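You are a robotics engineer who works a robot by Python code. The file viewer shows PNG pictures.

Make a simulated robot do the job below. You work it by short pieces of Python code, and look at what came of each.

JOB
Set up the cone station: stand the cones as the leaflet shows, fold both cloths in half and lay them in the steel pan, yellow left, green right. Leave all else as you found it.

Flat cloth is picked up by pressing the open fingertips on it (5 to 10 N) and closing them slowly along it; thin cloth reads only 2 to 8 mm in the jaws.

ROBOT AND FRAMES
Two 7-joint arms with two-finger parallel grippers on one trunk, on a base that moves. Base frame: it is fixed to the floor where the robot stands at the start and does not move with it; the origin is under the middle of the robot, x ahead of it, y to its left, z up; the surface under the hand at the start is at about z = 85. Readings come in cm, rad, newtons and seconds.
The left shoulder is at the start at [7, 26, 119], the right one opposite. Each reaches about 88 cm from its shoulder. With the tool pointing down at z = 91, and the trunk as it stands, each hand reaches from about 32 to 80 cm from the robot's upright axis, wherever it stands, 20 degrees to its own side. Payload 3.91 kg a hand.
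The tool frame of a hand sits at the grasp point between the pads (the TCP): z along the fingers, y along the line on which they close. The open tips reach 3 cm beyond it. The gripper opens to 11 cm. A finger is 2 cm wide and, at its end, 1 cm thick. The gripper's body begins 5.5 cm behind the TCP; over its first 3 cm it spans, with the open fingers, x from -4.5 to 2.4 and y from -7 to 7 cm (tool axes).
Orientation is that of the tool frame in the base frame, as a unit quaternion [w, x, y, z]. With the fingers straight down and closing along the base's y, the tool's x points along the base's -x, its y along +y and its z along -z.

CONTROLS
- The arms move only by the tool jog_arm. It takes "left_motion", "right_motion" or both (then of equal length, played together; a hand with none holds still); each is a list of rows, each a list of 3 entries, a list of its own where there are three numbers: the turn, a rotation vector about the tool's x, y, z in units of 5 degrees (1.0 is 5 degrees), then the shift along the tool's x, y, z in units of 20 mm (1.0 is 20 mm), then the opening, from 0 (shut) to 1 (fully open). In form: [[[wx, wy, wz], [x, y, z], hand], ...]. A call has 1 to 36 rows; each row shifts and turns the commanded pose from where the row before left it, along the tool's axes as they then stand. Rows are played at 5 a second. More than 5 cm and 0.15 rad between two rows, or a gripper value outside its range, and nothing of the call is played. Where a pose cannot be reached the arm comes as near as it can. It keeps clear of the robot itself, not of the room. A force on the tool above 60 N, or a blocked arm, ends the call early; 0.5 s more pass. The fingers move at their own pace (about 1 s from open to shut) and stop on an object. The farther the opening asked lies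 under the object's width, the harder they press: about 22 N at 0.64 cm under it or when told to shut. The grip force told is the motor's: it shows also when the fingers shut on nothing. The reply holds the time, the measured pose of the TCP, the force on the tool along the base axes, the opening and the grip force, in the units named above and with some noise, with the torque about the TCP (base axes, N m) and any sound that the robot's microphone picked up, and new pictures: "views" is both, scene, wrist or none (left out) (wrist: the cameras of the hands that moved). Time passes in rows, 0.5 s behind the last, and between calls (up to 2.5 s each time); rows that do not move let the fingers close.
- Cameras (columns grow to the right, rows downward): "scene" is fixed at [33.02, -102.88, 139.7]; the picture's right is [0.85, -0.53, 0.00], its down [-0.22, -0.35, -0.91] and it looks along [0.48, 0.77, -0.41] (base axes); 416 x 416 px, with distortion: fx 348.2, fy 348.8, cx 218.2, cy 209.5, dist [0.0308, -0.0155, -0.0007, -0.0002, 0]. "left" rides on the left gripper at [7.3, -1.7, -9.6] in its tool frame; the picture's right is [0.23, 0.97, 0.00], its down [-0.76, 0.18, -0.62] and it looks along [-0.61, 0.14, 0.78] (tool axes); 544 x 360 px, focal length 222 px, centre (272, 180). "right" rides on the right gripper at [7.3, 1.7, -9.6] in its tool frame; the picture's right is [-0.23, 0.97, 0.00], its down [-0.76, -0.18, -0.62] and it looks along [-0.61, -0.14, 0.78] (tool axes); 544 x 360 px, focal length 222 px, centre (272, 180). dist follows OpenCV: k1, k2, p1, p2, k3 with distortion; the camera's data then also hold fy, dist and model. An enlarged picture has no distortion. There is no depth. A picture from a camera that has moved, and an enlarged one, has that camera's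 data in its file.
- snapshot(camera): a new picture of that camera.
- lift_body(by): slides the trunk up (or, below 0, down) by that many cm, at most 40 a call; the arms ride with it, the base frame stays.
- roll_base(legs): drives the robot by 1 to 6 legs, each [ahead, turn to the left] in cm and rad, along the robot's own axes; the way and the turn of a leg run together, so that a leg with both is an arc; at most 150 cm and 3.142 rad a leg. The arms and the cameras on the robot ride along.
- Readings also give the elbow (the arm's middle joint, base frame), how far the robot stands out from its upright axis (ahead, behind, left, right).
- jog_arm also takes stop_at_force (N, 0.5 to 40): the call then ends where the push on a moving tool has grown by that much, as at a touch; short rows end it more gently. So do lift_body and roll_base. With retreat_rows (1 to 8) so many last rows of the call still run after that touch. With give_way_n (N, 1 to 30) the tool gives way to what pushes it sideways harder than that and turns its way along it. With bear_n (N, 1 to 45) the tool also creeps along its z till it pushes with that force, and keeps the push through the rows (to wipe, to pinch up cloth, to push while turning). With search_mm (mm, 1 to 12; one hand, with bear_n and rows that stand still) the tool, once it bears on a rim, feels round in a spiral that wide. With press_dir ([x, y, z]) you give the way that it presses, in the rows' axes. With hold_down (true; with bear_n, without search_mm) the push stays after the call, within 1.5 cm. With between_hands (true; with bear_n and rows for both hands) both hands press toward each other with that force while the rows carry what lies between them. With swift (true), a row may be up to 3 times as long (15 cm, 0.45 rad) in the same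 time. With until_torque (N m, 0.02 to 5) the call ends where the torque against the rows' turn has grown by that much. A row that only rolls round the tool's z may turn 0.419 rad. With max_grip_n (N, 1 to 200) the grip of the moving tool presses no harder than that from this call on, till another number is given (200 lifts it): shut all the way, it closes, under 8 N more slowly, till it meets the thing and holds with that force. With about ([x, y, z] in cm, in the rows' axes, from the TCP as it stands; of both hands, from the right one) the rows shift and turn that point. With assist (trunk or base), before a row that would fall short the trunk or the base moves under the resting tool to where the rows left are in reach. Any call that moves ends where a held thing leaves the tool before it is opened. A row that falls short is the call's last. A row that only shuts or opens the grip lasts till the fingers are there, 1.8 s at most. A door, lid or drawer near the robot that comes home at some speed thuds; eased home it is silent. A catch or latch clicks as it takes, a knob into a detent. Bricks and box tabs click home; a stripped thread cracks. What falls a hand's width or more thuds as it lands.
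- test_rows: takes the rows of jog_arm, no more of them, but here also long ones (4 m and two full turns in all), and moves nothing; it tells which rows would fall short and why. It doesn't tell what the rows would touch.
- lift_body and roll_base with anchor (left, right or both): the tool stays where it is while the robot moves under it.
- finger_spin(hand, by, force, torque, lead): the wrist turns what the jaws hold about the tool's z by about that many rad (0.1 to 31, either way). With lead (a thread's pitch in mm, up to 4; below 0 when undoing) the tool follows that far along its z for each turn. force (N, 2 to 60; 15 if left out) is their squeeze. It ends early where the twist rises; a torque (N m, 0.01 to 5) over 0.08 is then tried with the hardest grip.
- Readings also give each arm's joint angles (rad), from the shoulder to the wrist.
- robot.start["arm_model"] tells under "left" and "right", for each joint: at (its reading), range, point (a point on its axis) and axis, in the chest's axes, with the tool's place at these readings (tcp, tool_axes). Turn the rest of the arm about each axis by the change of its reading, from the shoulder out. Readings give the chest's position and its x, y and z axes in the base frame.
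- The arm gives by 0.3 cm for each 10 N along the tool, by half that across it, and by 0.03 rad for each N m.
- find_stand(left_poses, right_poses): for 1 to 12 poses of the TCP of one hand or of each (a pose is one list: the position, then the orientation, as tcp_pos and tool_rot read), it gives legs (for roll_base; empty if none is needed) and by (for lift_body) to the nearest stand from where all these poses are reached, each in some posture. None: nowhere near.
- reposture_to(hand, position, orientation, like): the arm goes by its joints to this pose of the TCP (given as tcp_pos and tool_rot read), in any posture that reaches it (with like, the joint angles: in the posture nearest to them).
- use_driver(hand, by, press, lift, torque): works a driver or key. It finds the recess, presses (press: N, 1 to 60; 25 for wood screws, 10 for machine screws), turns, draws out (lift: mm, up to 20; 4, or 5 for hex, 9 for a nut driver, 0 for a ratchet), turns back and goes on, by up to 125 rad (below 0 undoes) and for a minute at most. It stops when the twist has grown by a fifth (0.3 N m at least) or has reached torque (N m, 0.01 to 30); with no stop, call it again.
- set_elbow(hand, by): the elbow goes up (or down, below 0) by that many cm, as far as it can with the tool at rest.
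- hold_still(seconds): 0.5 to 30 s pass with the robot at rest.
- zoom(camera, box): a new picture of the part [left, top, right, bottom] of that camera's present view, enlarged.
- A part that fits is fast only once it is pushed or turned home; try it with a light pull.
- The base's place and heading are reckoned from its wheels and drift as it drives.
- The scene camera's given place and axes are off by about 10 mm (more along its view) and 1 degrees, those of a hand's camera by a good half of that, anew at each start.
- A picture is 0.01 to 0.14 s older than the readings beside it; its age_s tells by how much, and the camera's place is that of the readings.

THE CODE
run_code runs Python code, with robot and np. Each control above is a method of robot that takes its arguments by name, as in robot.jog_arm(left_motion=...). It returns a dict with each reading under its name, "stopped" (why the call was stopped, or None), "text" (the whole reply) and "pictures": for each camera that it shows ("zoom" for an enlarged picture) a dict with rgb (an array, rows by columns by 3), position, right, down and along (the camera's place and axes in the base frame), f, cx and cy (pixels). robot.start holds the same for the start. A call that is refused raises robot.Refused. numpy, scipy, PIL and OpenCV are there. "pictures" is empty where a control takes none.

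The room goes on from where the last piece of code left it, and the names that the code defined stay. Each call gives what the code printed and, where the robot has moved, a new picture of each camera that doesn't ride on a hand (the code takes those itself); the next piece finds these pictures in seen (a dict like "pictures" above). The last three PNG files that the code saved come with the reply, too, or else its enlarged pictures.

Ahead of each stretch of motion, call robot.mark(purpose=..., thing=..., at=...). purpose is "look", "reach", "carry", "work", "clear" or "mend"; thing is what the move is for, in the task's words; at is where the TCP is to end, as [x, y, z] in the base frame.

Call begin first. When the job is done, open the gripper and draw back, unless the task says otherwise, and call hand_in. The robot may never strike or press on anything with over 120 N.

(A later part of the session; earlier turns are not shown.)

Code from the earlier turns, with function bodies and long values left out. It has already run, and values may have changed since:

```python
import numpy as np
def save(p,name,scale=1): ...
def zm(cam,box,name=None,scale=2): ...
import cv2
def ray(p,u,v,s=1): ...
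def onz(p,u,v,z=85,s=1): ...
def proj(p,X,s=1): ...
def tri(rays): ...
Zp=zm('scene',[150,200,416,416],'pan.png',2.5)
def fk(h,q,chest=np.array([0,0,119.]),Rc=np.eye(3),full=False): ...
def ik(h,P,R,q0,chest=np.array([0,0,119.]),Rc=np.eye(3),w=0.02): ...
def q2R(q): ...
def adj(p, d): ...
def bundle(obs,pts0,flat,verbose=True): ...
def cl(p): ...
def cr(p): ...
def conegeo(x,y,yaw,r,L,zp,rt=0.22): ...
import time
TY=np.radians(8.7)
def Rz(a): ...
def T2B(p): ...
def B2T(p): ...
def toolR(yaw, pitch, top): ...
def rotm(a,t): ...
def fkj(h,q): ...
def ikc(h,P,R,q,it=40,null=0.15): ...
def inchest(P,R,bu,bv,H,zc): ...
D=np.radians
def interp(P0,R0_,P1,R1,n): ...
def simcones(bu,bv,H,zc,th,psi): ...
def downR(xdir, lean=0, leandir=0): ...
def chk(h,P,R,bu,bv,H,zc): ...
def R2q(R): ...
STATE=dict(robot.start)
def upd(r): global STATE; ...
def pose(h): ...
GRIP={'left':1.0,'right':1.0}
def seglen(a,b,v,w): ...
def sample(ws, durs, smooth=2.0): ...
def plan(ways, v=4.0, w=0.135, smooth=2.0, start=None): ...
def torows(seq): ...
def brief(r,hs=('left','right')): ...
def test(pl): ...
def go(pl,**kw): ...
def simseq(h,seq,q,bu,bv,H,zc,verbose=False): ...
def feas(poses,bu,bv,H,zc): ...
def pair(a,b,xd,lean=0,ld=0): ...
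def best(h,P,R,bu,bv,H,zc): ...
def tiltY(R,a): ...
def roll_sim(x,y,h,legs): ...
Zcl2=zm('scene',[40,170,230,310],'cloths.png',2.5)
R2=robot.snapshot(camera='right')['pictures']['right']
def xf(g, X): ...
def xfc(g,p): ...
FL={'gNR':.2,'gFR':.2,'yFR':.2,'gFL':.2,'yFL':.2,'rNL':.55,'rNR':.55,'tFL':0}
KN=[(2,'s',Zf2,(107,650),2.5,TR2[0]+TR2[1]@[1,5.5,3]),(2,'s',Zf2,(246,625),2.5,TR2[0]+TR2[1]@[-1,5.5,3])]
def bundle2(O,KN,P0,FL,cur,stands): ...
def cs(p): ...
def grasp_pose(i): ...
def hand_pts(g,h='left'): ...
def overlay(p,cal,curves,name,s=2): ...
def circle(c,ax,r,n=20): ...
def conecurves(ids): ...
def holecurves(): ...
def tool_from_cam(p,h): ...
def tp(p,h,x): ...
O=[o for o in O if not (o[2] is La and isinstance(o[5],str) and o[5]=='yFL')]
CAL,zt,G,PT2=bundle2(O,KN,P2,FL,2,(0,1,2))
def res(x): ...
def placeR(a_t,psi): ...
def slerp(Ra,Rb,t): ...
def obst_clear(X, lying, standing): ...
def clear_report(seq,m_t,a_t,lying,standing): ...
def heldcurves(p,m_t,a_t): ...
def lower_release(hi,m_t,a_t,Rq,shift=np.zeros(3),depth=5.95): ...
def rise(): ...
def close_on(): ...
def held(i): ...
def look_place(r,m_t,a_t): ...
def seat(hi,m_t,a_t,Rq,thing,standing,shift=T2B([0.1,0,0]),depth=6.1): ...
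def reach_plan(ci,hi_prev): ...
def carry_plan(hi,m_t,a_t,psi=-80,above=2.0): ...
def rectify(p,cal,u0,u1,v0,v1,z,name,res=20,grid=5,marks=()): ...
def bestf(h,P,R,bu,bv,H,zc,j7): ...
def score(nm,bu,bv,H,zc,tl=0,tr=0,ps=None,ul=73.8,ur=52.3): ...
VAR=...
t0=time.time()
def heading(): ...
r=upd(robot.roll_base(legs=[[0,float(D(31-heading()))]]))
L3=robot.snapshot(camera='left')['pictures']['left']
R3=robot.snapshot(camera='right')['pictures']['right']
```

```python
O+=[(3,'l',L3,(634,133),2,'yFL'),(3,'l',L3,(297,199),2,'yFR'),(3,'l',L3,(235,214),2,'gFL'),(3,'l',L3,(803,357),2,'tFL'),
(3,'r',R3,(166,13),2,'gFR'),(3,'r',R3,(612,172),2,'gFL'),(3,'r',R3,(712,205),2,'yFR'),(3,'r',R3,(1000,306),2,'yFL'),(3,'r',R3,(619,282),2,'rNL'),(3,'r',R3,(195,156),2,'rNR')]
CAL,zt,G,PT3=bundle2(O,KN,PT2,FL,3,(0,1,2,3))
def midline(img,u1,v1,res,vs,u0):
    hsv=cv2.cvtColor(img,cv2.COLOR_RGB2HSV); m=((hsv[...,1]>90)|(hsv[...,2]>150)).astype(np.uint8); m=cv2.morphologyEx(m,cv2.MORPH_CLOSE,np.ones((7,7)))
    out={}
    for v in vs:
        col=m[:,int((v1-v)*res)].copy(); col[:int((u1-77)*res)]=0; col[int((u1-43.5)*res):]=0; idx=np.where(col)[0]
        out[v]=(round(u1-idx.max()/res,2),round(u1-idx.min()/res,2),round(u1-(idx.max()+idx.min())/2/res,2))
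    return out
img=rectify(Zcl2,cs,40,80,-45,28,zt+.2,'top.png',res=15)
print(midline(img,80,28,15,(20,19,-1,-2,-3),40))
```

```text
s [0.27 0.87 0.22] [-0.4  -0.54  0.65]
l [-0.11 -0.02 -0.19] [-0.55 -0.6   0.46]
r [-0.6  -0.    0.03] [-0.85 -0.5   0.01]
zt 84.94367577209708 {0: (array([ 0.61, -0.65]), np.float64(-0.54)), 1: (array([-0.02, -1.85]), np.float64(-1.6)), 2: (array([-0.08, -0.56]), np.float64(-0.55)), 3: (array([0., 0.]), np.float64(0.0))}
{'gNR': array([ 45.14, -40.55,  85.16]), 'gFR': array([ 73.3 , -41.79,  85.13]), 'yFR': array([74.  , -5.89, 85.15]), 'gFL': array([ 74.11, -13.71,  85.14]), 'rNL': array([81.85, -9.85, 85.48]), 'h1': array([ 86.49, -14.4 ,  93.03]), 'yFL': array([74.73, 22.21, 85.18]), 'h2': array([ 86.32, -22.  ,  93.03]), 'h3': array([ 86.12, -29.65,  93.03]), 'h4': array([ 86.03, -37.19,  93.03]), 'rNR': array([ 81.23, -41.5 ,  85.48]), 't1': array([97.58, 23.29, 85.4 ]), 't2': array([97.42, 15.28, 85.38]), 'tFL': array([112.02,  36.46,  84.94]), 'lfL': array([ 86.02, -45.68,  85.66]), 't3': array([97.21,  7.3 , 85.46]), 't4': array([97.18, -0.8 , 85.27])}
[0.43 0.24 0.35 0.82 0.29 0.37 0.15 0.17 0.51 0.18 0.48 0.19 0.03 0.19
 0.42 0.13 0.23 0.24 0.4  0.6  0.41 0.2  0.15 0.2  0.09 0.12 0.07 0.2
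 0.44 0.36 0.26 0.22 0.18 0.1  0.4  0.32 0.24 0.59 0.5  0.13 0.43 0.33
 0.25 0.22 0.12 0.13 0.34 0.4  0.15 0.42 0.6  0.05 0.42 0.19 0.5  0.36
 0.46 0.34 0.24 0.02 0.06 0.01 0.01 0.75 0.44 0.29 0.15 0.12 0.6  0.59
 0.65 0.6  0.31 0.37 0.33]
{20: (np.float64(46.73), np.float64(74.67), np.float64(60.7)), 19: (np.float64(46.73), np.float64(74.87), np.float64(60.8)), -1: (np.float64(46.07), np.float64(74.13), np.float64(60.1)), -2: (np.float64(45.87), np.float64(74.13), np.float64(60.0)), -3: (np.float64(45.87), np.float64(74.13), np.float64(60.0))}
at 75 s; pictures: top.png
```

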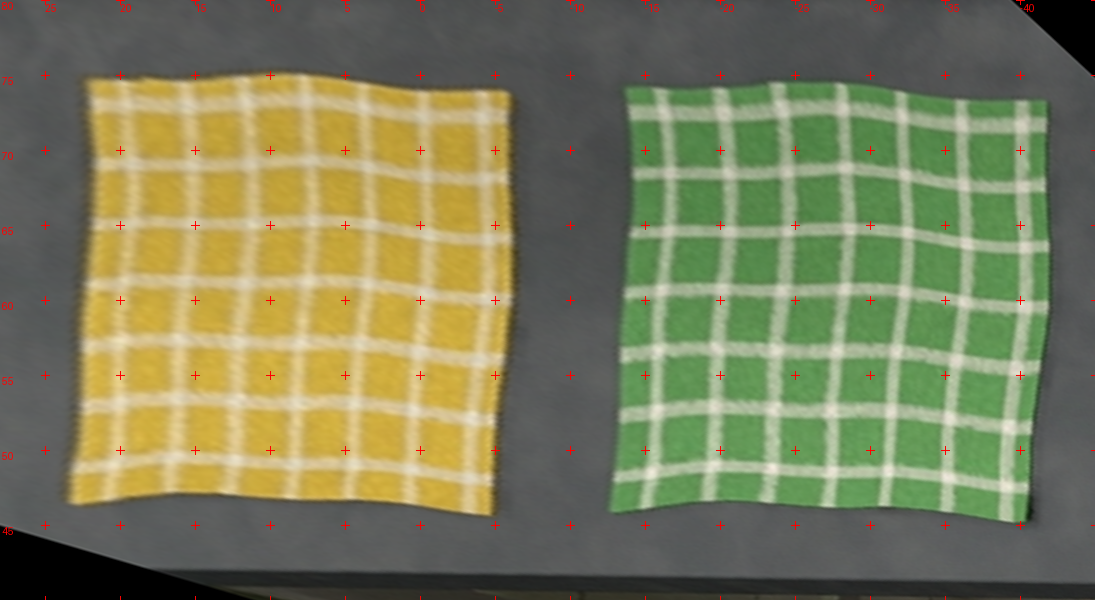

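```python
def pairR(phi,ll=0,lr=0,tl=0,tr=0):
    # phi: heading (table frame, deg) from the right hand to the left; lean toward phi+90
    return (tiltY(downR(D(phi)+TY,D(ll),D(phi+90)+TY),tl), tiltY(downR(D(phi+180)+TY,D(lr),D(phi+90)+TY),tr))
YL=T2B([60.75,19.1,0]); YR=T2B([60.0,-3.0,0]); Rl,Rr=pairR(88)
OPEN=0.46
Pr0,Rr0=pose('right'); Pl0,Rl0=pose('left')
pl=plan({'left':[(YL*.8+Pl0*[.2,.2,0]+[0,0,99],slerp(Rl0,Rl,.75),OPEN),(YL+[0,0,92.2],Rl,OPEN)],
         'right':[(YR*.85+Pr0*[.15,.15,0]+[0,0,100],slerp(Rr0,Rr,.75),OPEN),(YR+[0,0,92.2],Rr,OPEN)]},v=3.5)
t=test(pl)
if 'every row' in t['text']:
    r=go(pl,views='wrist',max_grip_n=200)
    L4=r['pictures']['left'];R4=r['pictures']['right']
    mk=[(60.75,19.1),(60,-3)]
    a=rectify(L4,cl,40,80,-10,28,zt+.2,None,res=14,marks=mk); b=rectify(R4,cr,40,80,-10,28,zt+.2,None,res=14,marks=mk)
    rectify(L4,cl,40,80,-10,28,zt+.2,'tl.png',res=20,marks=mk); rectify(R4,cr,40,80,-10,28,zt+.2,'tr.png',res=20,marks=mk)
    print(midline(a,80,28,14,(20,19,18),40),midline(b,80,28,14,(-2,-3,-4),40))
```

```text
11 rows: every row is in reach
  left miss [ 0.05 -0.01 -0.02] 0.24
  right miss [-0.12  0.01 -0.02] 0.16
t 77.9 stopped None
  left T [60.8  19.08 92.18] F [-0.1, 0.0, 0.0] gap 5.05 grip 0.0 q [1.581, 0.072, -2.225, 0.84, -1.058, 0.429, 0.312]
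  right T [59.88 -2.97 92.18] F [0.0, 0.4, 0.8] gap 5.07 grip 0.1 q [1.641, -0.098, -2.142, 1.297, -1.03, 0.215, 1.995]
  left joints allow a turn about the tool's z of: [3.491, -3.142] | right joints allow a turn about the tool's z of: [1.222, -5.236] | robot x, y, heading: [16.82, -27.26, 0.675] | chest position: [16.67, -27.08, 128.95]
{20: (np.float64(46.86), np.float64(74.43), np.float64(60.64)), 19: (np.float64(47.0), np.float64(74.5), np.float64(60.75)), 18: (np.float64(47.14), np.float64(74.57), np.float64(60.86))} {-2: (np.float64(46.0), np.float64(74.07), np.float64(60.04)), -3: (np.float64(45.93), np.float64(74.07), np.float64(60.0)), -4: (np.float64(45.71), np.float64(74.0), np.float64(59.86))}
at 78 s; pictures: scene, tl.png, tr.png
```

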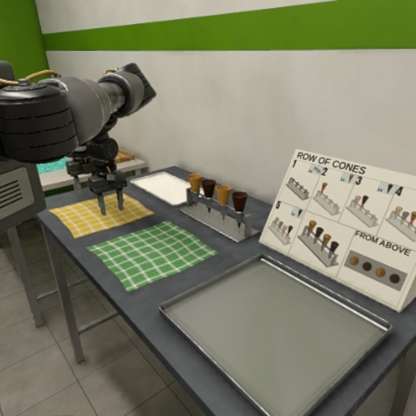

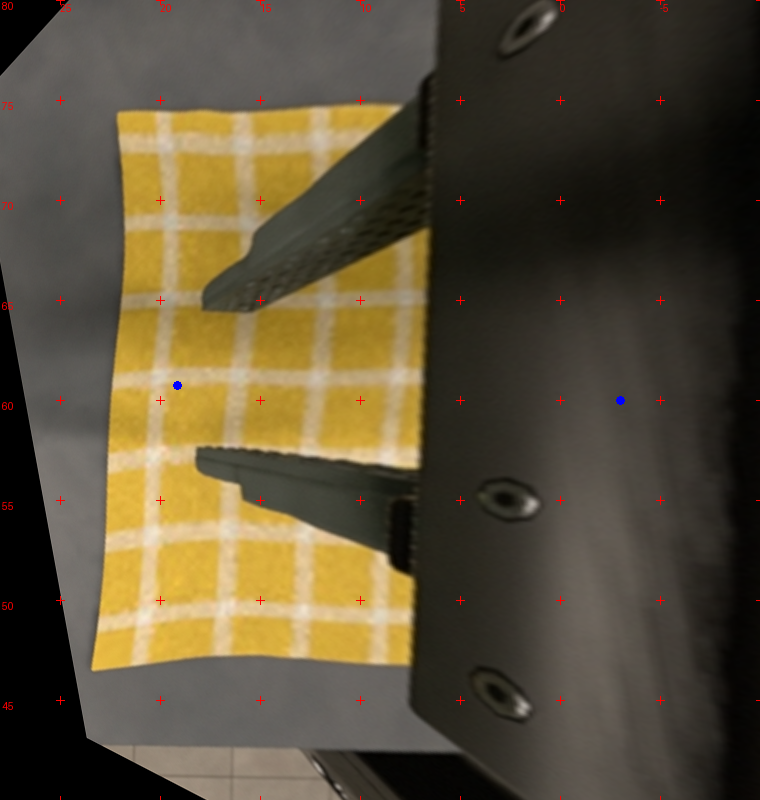

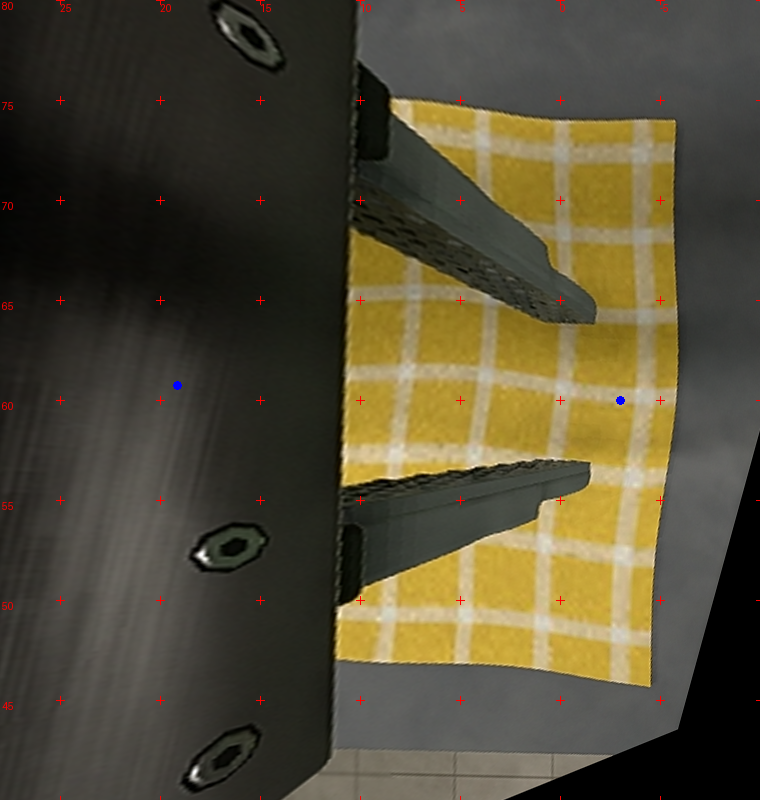

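```python
def pinch(PL,PR,Rl,Rr,thing):
    robot.mark(purpose='reach',thing=thing,at=(PL+[0,0,88.2]).tolist())
    r=go(plan({'left':[(PL+[0,0,88.5],Rl,OPEN)],'right':[(PR+[0,0,88.5],Rr,OPEN)]},v=1.6,smooth=1.0))
    rows=[[[0,0,0],[0,0,0],OPEN]]*6+[[[0,0,0],[0,0,0],float(g)] for g in np.linspace(OPEN,0,8)[1:]]+[[[0,0,0],[0,0,0],0.0]]*1
    r=upd(robot.jog_arm(left_motion=rows,right_motion=rows,bear_n=7,views='wrist')); GRIP.update(left=0.0,right=0.0); brief(r); return r
r=pinch(YL,YR,Rl,Rr,'yellow cloth')
save(r['pictures']['left'],'l.png',2); save(r['pictures']['right'],'r.png',2)
Zs=zm('scene',[40,160,170,260],'s.png',2.5)
```

```text
left miss [-0.17  0.15 -0.09] 0.49
  right miss [ 0.18  0.09 -0.02] 0.13
t 79.0 stopped None
  left T [60.6  19.27 88.41] F [-0.6, -0.4, 0.5] gap 5.05 grip 0.0 q [1.504, 0.042, -2.253, 0.745, -1.018, 0.435, 0.297]
  right T [60.19 -2.94 88.48] F [0.0, 0.1, -0.3] gap 5.07 grip 0.1 q [1.566, -0.115, -2.171, 1.222, -1.0, 0.188, 1.957]
  left joints allow a turn about the tool's z of: [3.491, -3.491] | right joints allow a turn about the tool's z of: [1.222, -5.236] | robot x, y, heading: [16.83, -27.26, 0.675] | chest position: [16.71, -27.06, 128.95]
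t 88.5 stopped None
  left T [60.62 18.99 88.1 ] F [-0.8, 0.3, 7.1] gap 0.76 grip 4.9 q [1.492, 0.035, -2.257, 0.726, -1.011, 0.435, 0.288]
  right T [60.16 -2.91 88.03] F [1.0, 0.4, 5.6] gap 0.21 grip 21.1 q [1.552, -0.11, -2.164, 1.21, -1.0, 0.176, 1.948]
  left joints allow a turn about the tool's z of: [3.491, -3.316] | right joints allow a turn about the tool's z of: [1.396, -5.236] | robot x, y, heading: [16.82, -27.26, 0.675] | chest position: [16.59, -27.27, 128.84]
at 89 s; pictures: scene, l.png, r.png, s.png
```

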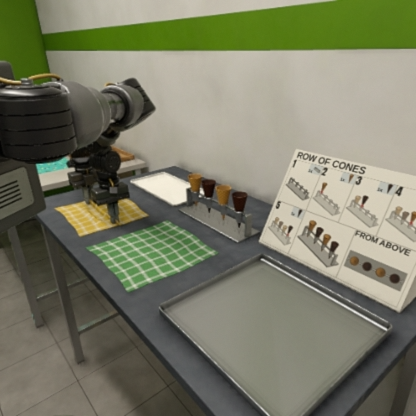

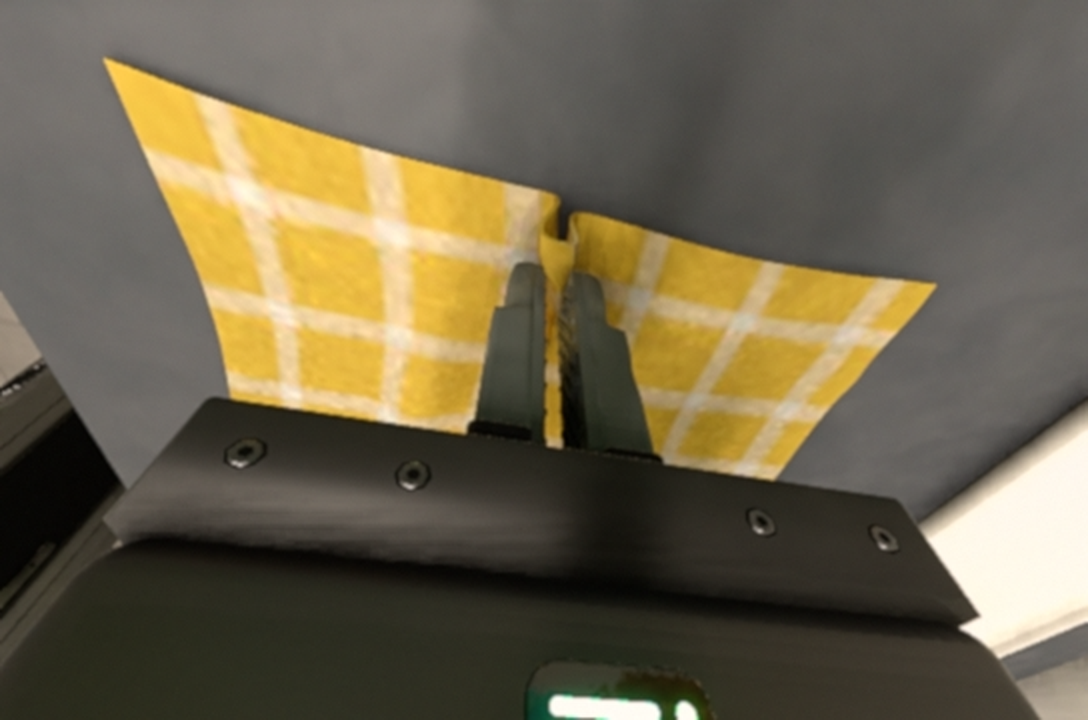

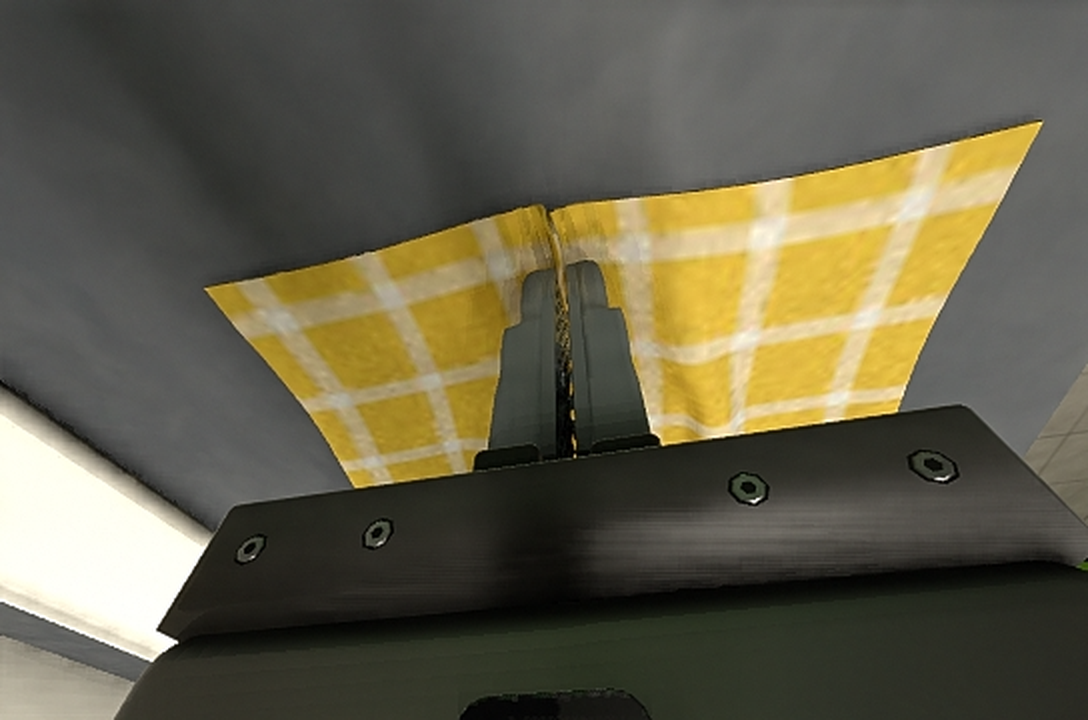

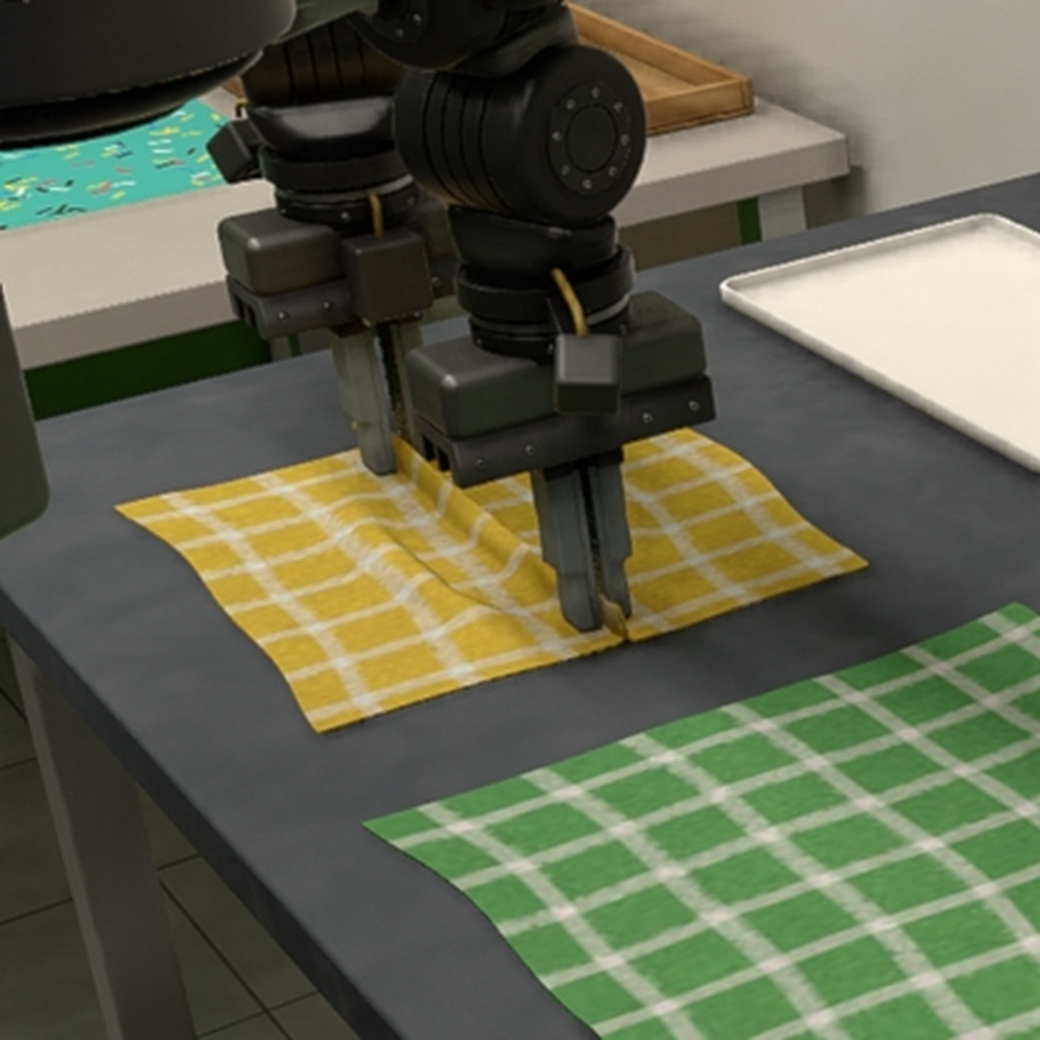

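```python
L5=r['pictures']['left'];R5=r['pictures']['right']
s_=robot.snapshot(camera='left'); print(s_['text'][:900])
for n,p,c,uv in (('L near',L5,cl,(104,58)),('L far',L5,cl,(937,284)),('R far',R5,cr,(205,288)),('R near',R5,cr,(1043,121))): print(n,B2T(onz(c(p),*uv,zt+.2,2)))
PANs={n:B2T(onz(cs(Zp),*uv,86.9,2.5)) for n,uv in dict(NL=(33,570),FL=(440,358),FR=(952,638),NR=(530,1050)).items()}; print(PANs)
rectify(Zp,cs,42,86,-94,-46,86.9,'pan.png',res=20)
rectify(R2,lambda p:xfc(G[2],cr(p)),42,86,-94,-46,86.9,'pan2.png',res=20);
```

```text
taken
L near [48.91 23.63 85.14]
L far [73.04 21.89 85.14]
R far [71.39 -6.12 85.14]
R near [47.47 -4.43 85.14]
{'NL': array([ 46.71, -51.89,  86.9 ]), 'FL': array([ 80.35, -52.15,  86.9 ]), 'FR': array([ 79.63, -88.78,  86.9 ]), 'NR': array([ 46.07, -88.01,  86.9 ])}
at 89 s; pictures: pan.png, pan2.png
```

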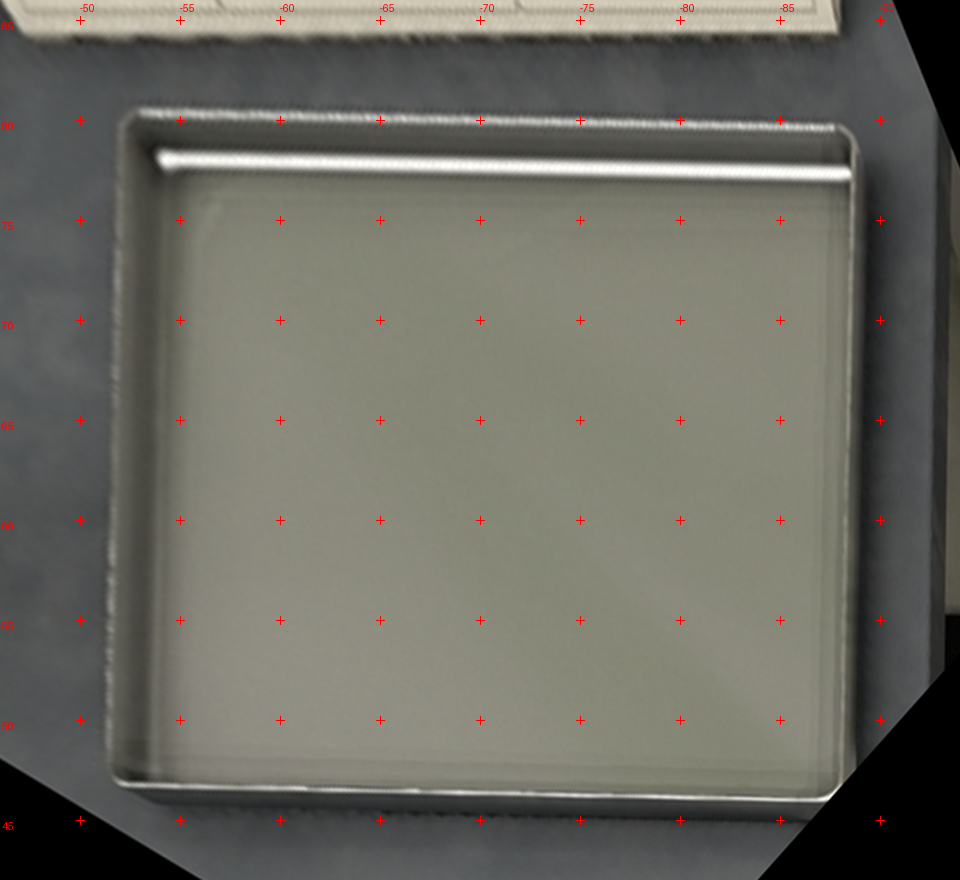

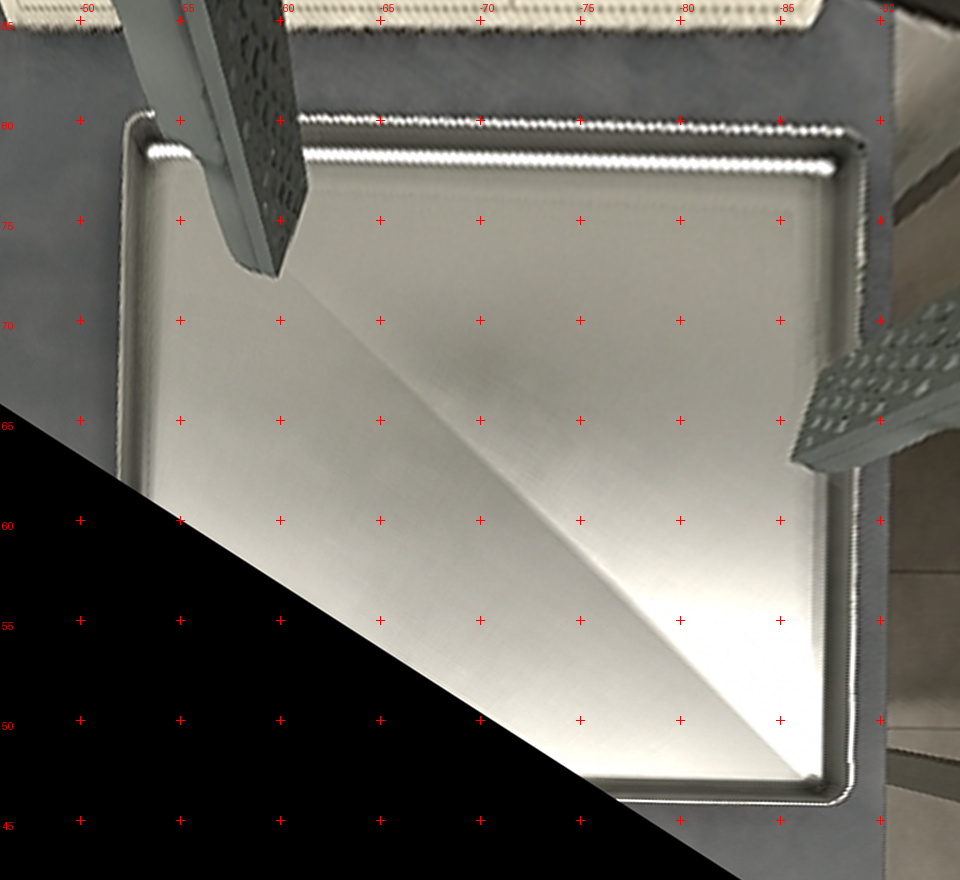

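```python
def pair_state():
    (Pl,Rl_),(Pr,Rr_)=pose('left'),pose('right'); a=B2T(Pl+3*Rl_[:,2]); b=B2T(Pr+3*Rr_[:,2]); d=a-b
    return (a+b)/2,np.degrees(np.arctan2(d[1],d[0])),np.linalg.norm(d[:2])
def pair_pose(s):
    # s: u,v,z (middle of the tips), phi, sep, ll, lr, tl, tr
    u,v,z,phi,sep,ll,lr,tl,tr=s; e=np.array([np.cos(D(phi)),np.sin(D(phi)),0]); Rl_,Rr_=pairR(phi,ll,lr,tl,tr)
    return (T2B(np.array([u,v,z])+e*sep/2)-3*Rl_[:,2],Rl_),(T2B(np.array([u,v,z])-e*sep/2)-3*Rr_[:,2],Rr_)
def pair_plan(states,speeds,g=0.0,smooth=2.0):
    S=np.array(states,float); durs=[]
    for a,b,v in zip(S[:-1],S[1:],speeds):
        A,B=pair_pose(a),pair_pose(b); durs.append(max(seglen(A[k],B[k],v,0.12) for k in (0,1)))
    T=np.r_[0,np.cumsum(durs)]; n=int(np.ceil(T[-1]+smooth-1e-6)); T=T*(n-smooth)/T[-1]
    out={h:[(*pose(h),GRIP[h])] for h in('left','right')}
    for k in range(1,n+1):
        ts=np.clip(k-np.linspace(0,smooth,9),0,T[-1]); s=[np.interp(ts,T,S[:,j]).mean() for j in range(9)]
        A,B=pair_pose(s); out['left'].append((*A,g)); out['right'].append((*B,g))
    return out
C,phi,sep=pair_state(); print(C,phi,sep)
s0=[*C,phi,sep,0,0,0,0]
s1=[C[0],C[1],97.5,phi,sep,0,0,0,0]
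sC=[58.6,1.5,101.8,77,sep,0,0,3,-3]
pl=pair_plan([s0,s1,sC],[2.0,2.5])
for h in pl: pl[h].insert(1,pl[h][0])
t=test(pl)
if 'every row' in t['text']:
    robot.mark(purpose='work',thing='yellow cloth',at=pl['left'][-1][0].tolist())
    r=go(pl,views='wrist',max_grip_n=200)
    save(r['pictures']['left'],'l.png',2); save(r['pictures']['right'],'r.png',2)
    Zs=zm('scene',[40,130,170,260],'s.png',2.5)
```

```text
[60.4   8.05 85.07] 88.79436339094268 21.88604281845061
13 rows: every row is in reach
  left miss [ 0.18  0.16 -0.41] 0.54
  right miss [-0.09  0.03 -0.25] 0.26
t 91.6 stopped None
  left T [ 61.23  12.14 104.39] F [-0.1, -0.6, -0.3] gap 0.19 grip 21.9 q [1.812, 0.052, -2.072, 1.126, -1.25, 0.379, 0.323]
  right T [ 56.02  -9.27 104.55] F [-0.5, 1.2, -0.1] gap 0.21 grip 21.0 q [1.852, 0.127, -1.894, 1.826, -1.196, 0.162, 2.45]
  left joints allow a turn about the tool's z of: [3.665, -2.793] | right joints allow a turn about the tool's z of: [0.524, -5.585] | robot x, y, heading: [16.83, -27.26, 0.675] | chest position: [16.78, -27.14, 128.71]
at 92 s; pictures: scene, l.png, r.png, s.png
```

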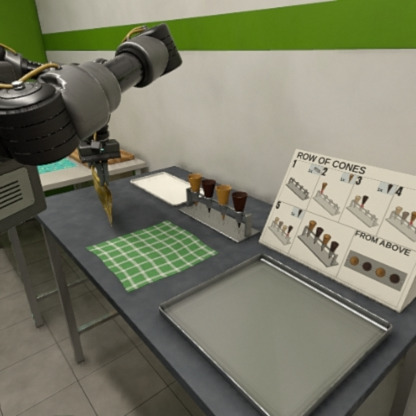

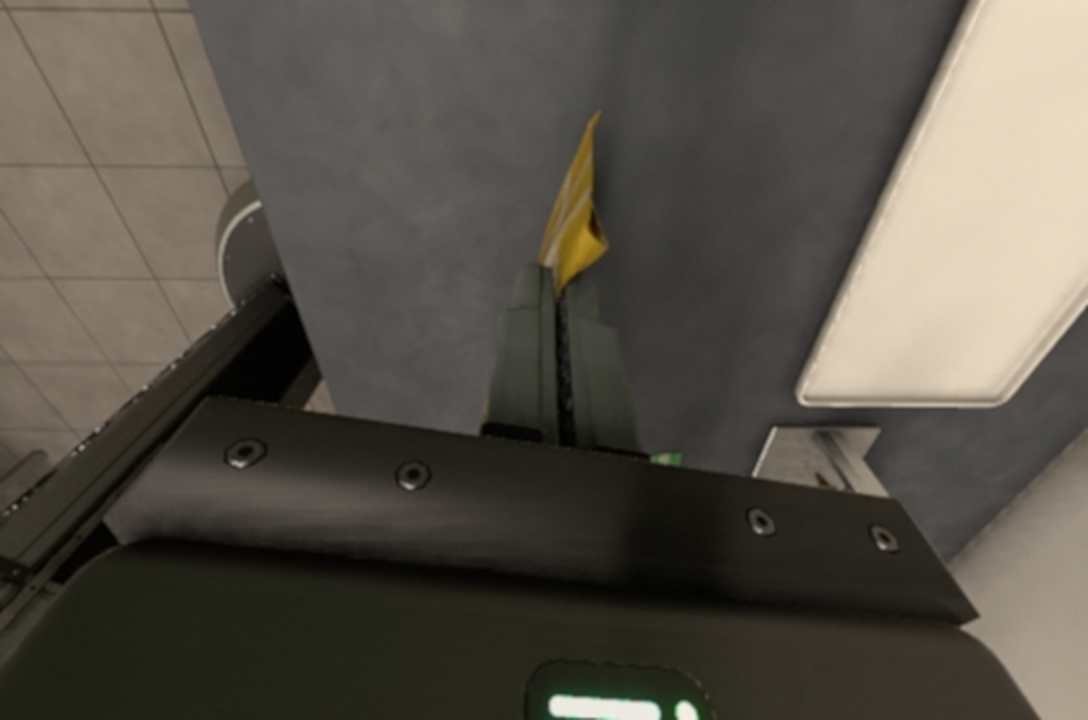

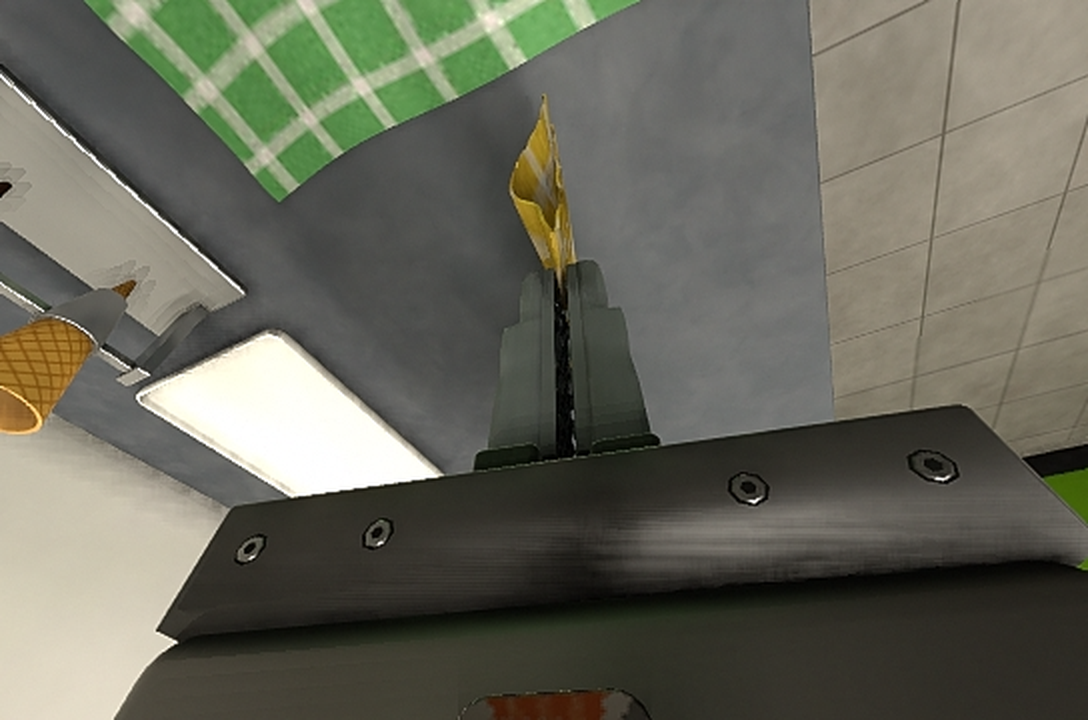

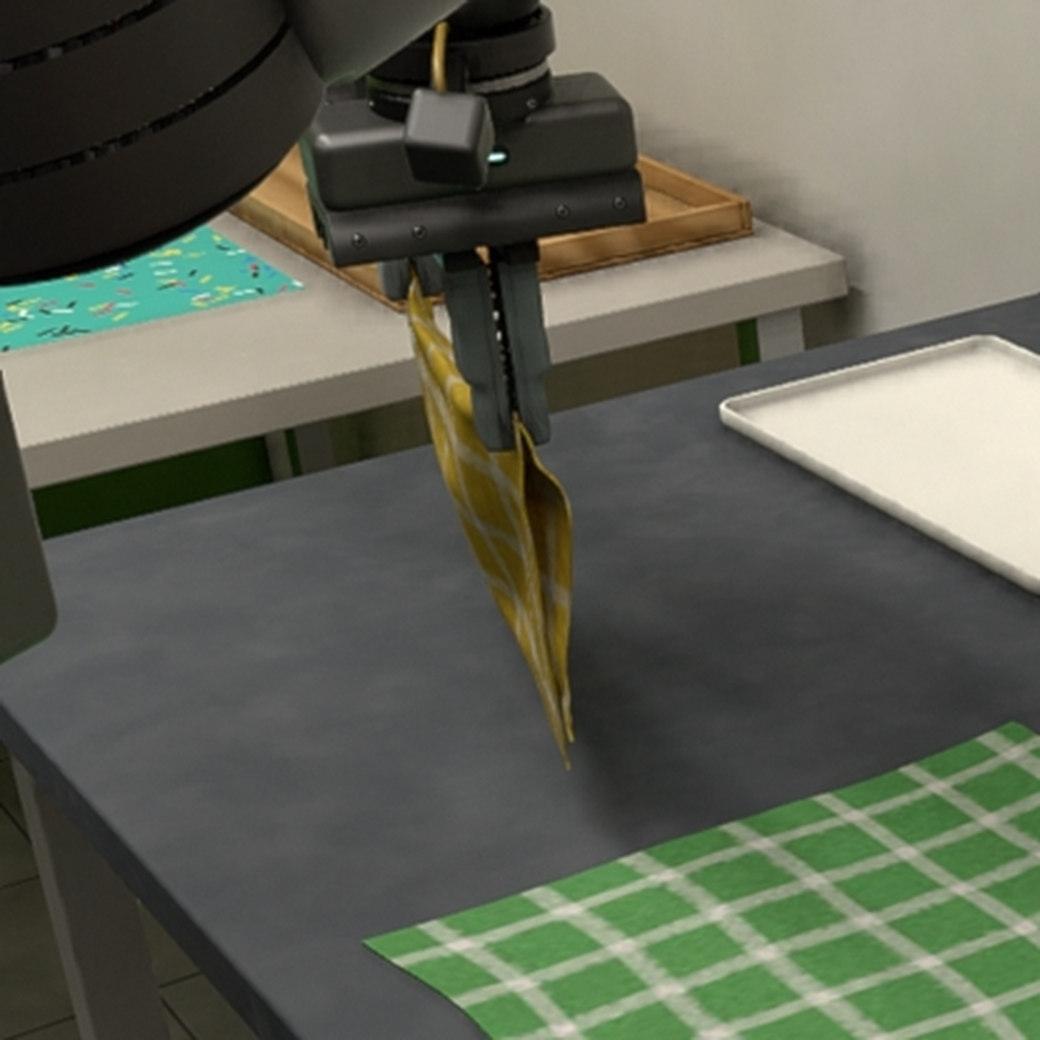

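```python
X,e=tri([ray(cs(Zs),569,769,2.5),ray(cr(r['pictures']['right']),545,95,2)]); print(B2T(X),e)
if X[2]>87.8:
    robot.mark(purpose='carry',thing='yellow cloth',at=T2B([74,-56,89]).tolist())
    r=upd(robot.roll_base(legs=[[0,float(D(-38-heading()))]])); brief(r); print(heading(),pair_state())
    L6=robot.snapshot(camera='left')['pictures']['left']; save(L6,'l.png',2)
    R6=robot.snapshot(camera='right')['pictures']['right']; save(R6,'r.png',2)
```

```text
[ 55.2  -11.91  88.82] [0.12, 0.12]
t 95.7 stopped None
  left T [ 70.13 -57.09 104.37] F [0.0, -0.3, 1.0] gap 0.2 grip 21.6 q [1.81, 0.054, -2.073, 1.124, -1.25, 0.379, 0.321]
  right T [ 48.34 -61.12 104.55] F [-0.2, -0.2, 0.2] gap 0.22 grip 20.7 q [1.85, 0.129, -1.894, 1.829, -1.197, 0.161, 2.45]
  robot x, y, heading: [16.59, -26.59, -0.474] | chest position: [16.83, -27.13, 128.71]
-35.85819948920102 (array([ 59.37, -59.07, 101.46]), np.float64(10.529596266121155), np.float64(22.167382770008203))
at 96 s; pictures: scene, l.png, r.png
```

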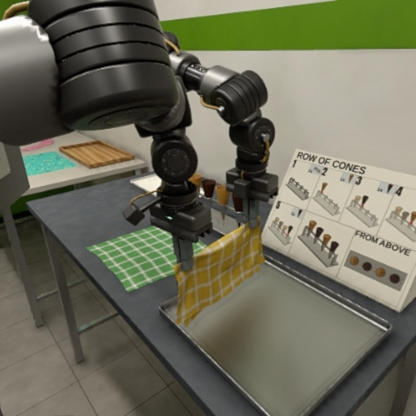

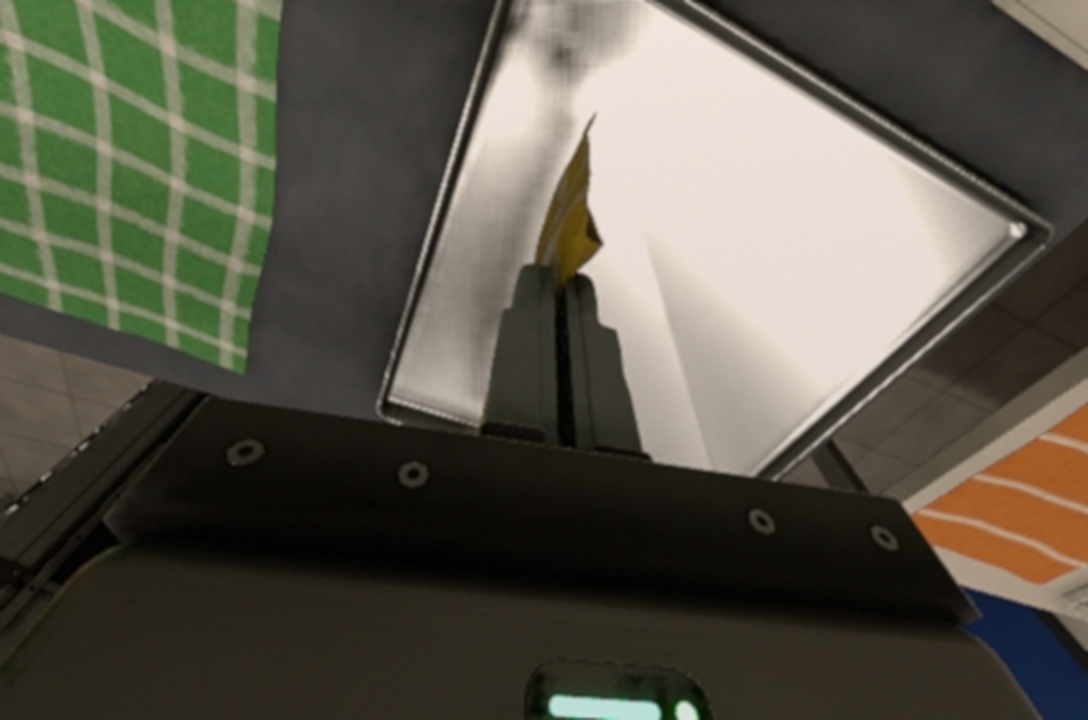

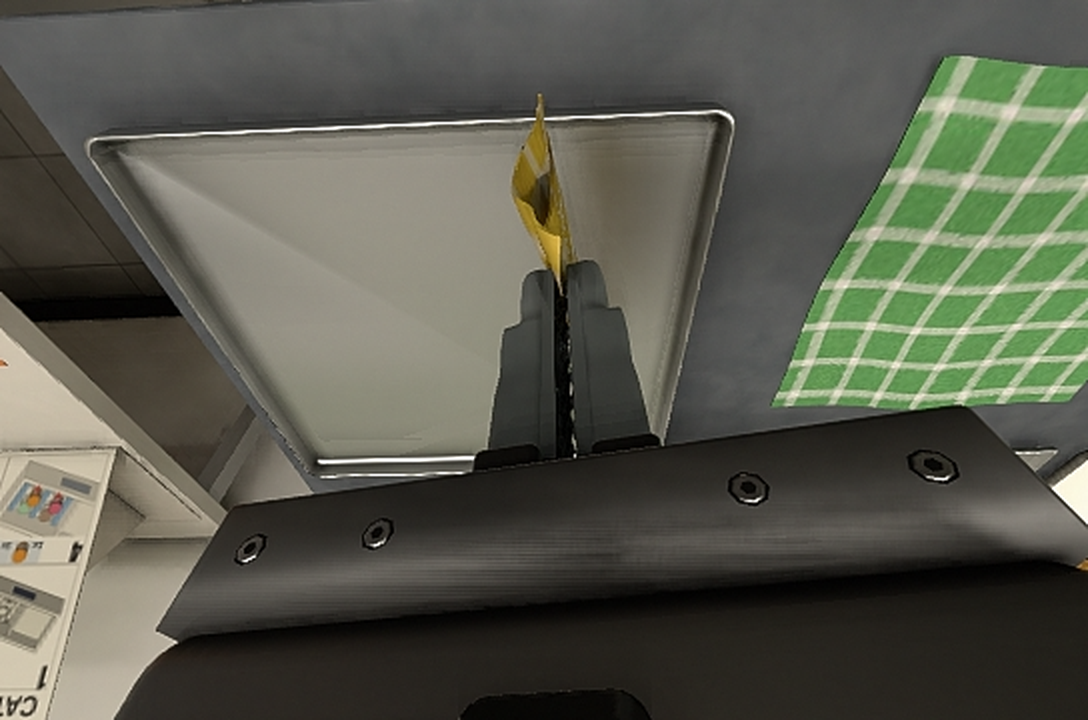

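```python
O+=[(4,'l',L6,(245,375),2,'gNR'),(4,'r',R6,(946,56),2,'gNR'),(4,'r',R6,(772,405),2,'gFR'),
(4,'l',L6,(378,413),2,'pNL'),(4,'r',R6,(732,113),2,'pNL'),(0,'s',Zp,(36,570),2.5,'pNL'),
(4,'r',R6,(87,141),2,'pNR'),(2,'r',R2,(173,121),2,'pNR'),
(4,'l',L6,(1052,233),2,'pFR'),(4,'r',R6,(312,477),2,'pFR'),(2,'r',R2,(487,429),2,'pFR'),(0,'s',Zp,(946,638),2.5,'pFR')]
P4=dict(PT3); P4.update(pNL=T2B([46.7,-52,86.9]),pNR=T2B([46.2,-88,86.9]),pFR=T2B([79.5,-88.6,86.9]))
CAL,zt,G,PT4=bundle2(O,KN,P4,FL,4,(0,1,2,3,4))
zr=np.mean([PT4[k][2] for k in('pNL','pNR','pFR')]); print(zr)
rectify(R6,cr,42,86,-94,-46,zr,'pan.png',res=20); rectify(L6,cl,42,86,-94,-46,zr,'pan2.png',res=20);
Zs=zm('scene',[150,190,300,340],'s.png',2.5)
```

```text
s [0.29 0.92 0.17] [-0.36 -0.55  0.6 ]
l [-0.12 -0.02 -0.21] [-0.57 -0.52  0.44]
r [-0.62 -0.02  0.09] [-0.88 -0.36  0.03]
zt 84.92985000335409 {0: (array([ 0.56, -0.02]), np.float64(-0.11)), 1: (array([-0.06, -1.19]), np.float64(-1.23)), 2: (array([-0.12,  0.07]), np.float64(-0.13)), 3: (array([-0.03,  0.61]), np.float64(0.45)), 4: (array([0., 0.]), np.float64(0.0))}
{'gNR': array([ 45.33, -40.02,  85.13]), 'gFR': array([ 73.46, -41.04,  85.09]), 'yFR': array([73.89, -5.16, 85.15]), 'gFL': array([ 74.06, -12.97,  85.13]), 'rNL': array([81.77, -9.05, 85.46]), 'h1': array([ 86.45, -13.56,  93.04]), 'yFL': array([74.37, 22.95, 85.18]), 'h2': array([ 86.34, -21.16,  93.04]), 'h3': array([ 86.22, -28.8 ,  93.04]), 'h4': array([ 86.19, -36.35,  93.04]), 'rNR': array([ 81.41, -40.68,  85.46]), 't1': array([97.16, 24.15, 85.5 ]), 't2': array([97.07, 16.17, 85.47]), 'tFL': array([111.61,  37.55,  84.93]), 'lfL': array([ 86.24, -44.84,  85.66]), 't3': array([96.96,  8.16, 85.52]), 't4': array([96.96,  0.11, 85.38]), 'pNL': array([ 47.19, -51.36,  86.65]),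 'pNR': array([ 46.66, -86.94,  87.44]), 'pFR': array([ 79.96, -87.9 ,  86.86])}
[0.31 0.42 0.38 0.78 0.29 0.3  0.18 0.14 0.56 0.21 0.52 0.21 0.11 0.17
 0.41 0.11 0.22 0.22 0.34 0.74 0.43 0.22 0.31 0.16 0.08 0.02 0.07 0.2
 0.4  0.33 0.15 0.2  0.16 0.27 0.57 0.48 0.24 0.61 0.55 0.24 0.31 0.24
 0.24 0.15 0.22 0.04 0.4  0.45 0.2  0.44 0.7  0.03 0.42 0.35 0.46 0.4
 0.53 0.28 0.2  0.03 0.08 0.02 0.02 0.84 0.6  0.45 0.18 0.2  0.65 0.56
 0.72 0.62 0.52 0.75 0.36 0.85 0.51 0.56 0.22 0.12 0.12 0.67 0.71 0.1
 0.19 0.33 0.25]
86.98252326046406
at 96 s; pictures: pan.png, pan2.png, s.png
```

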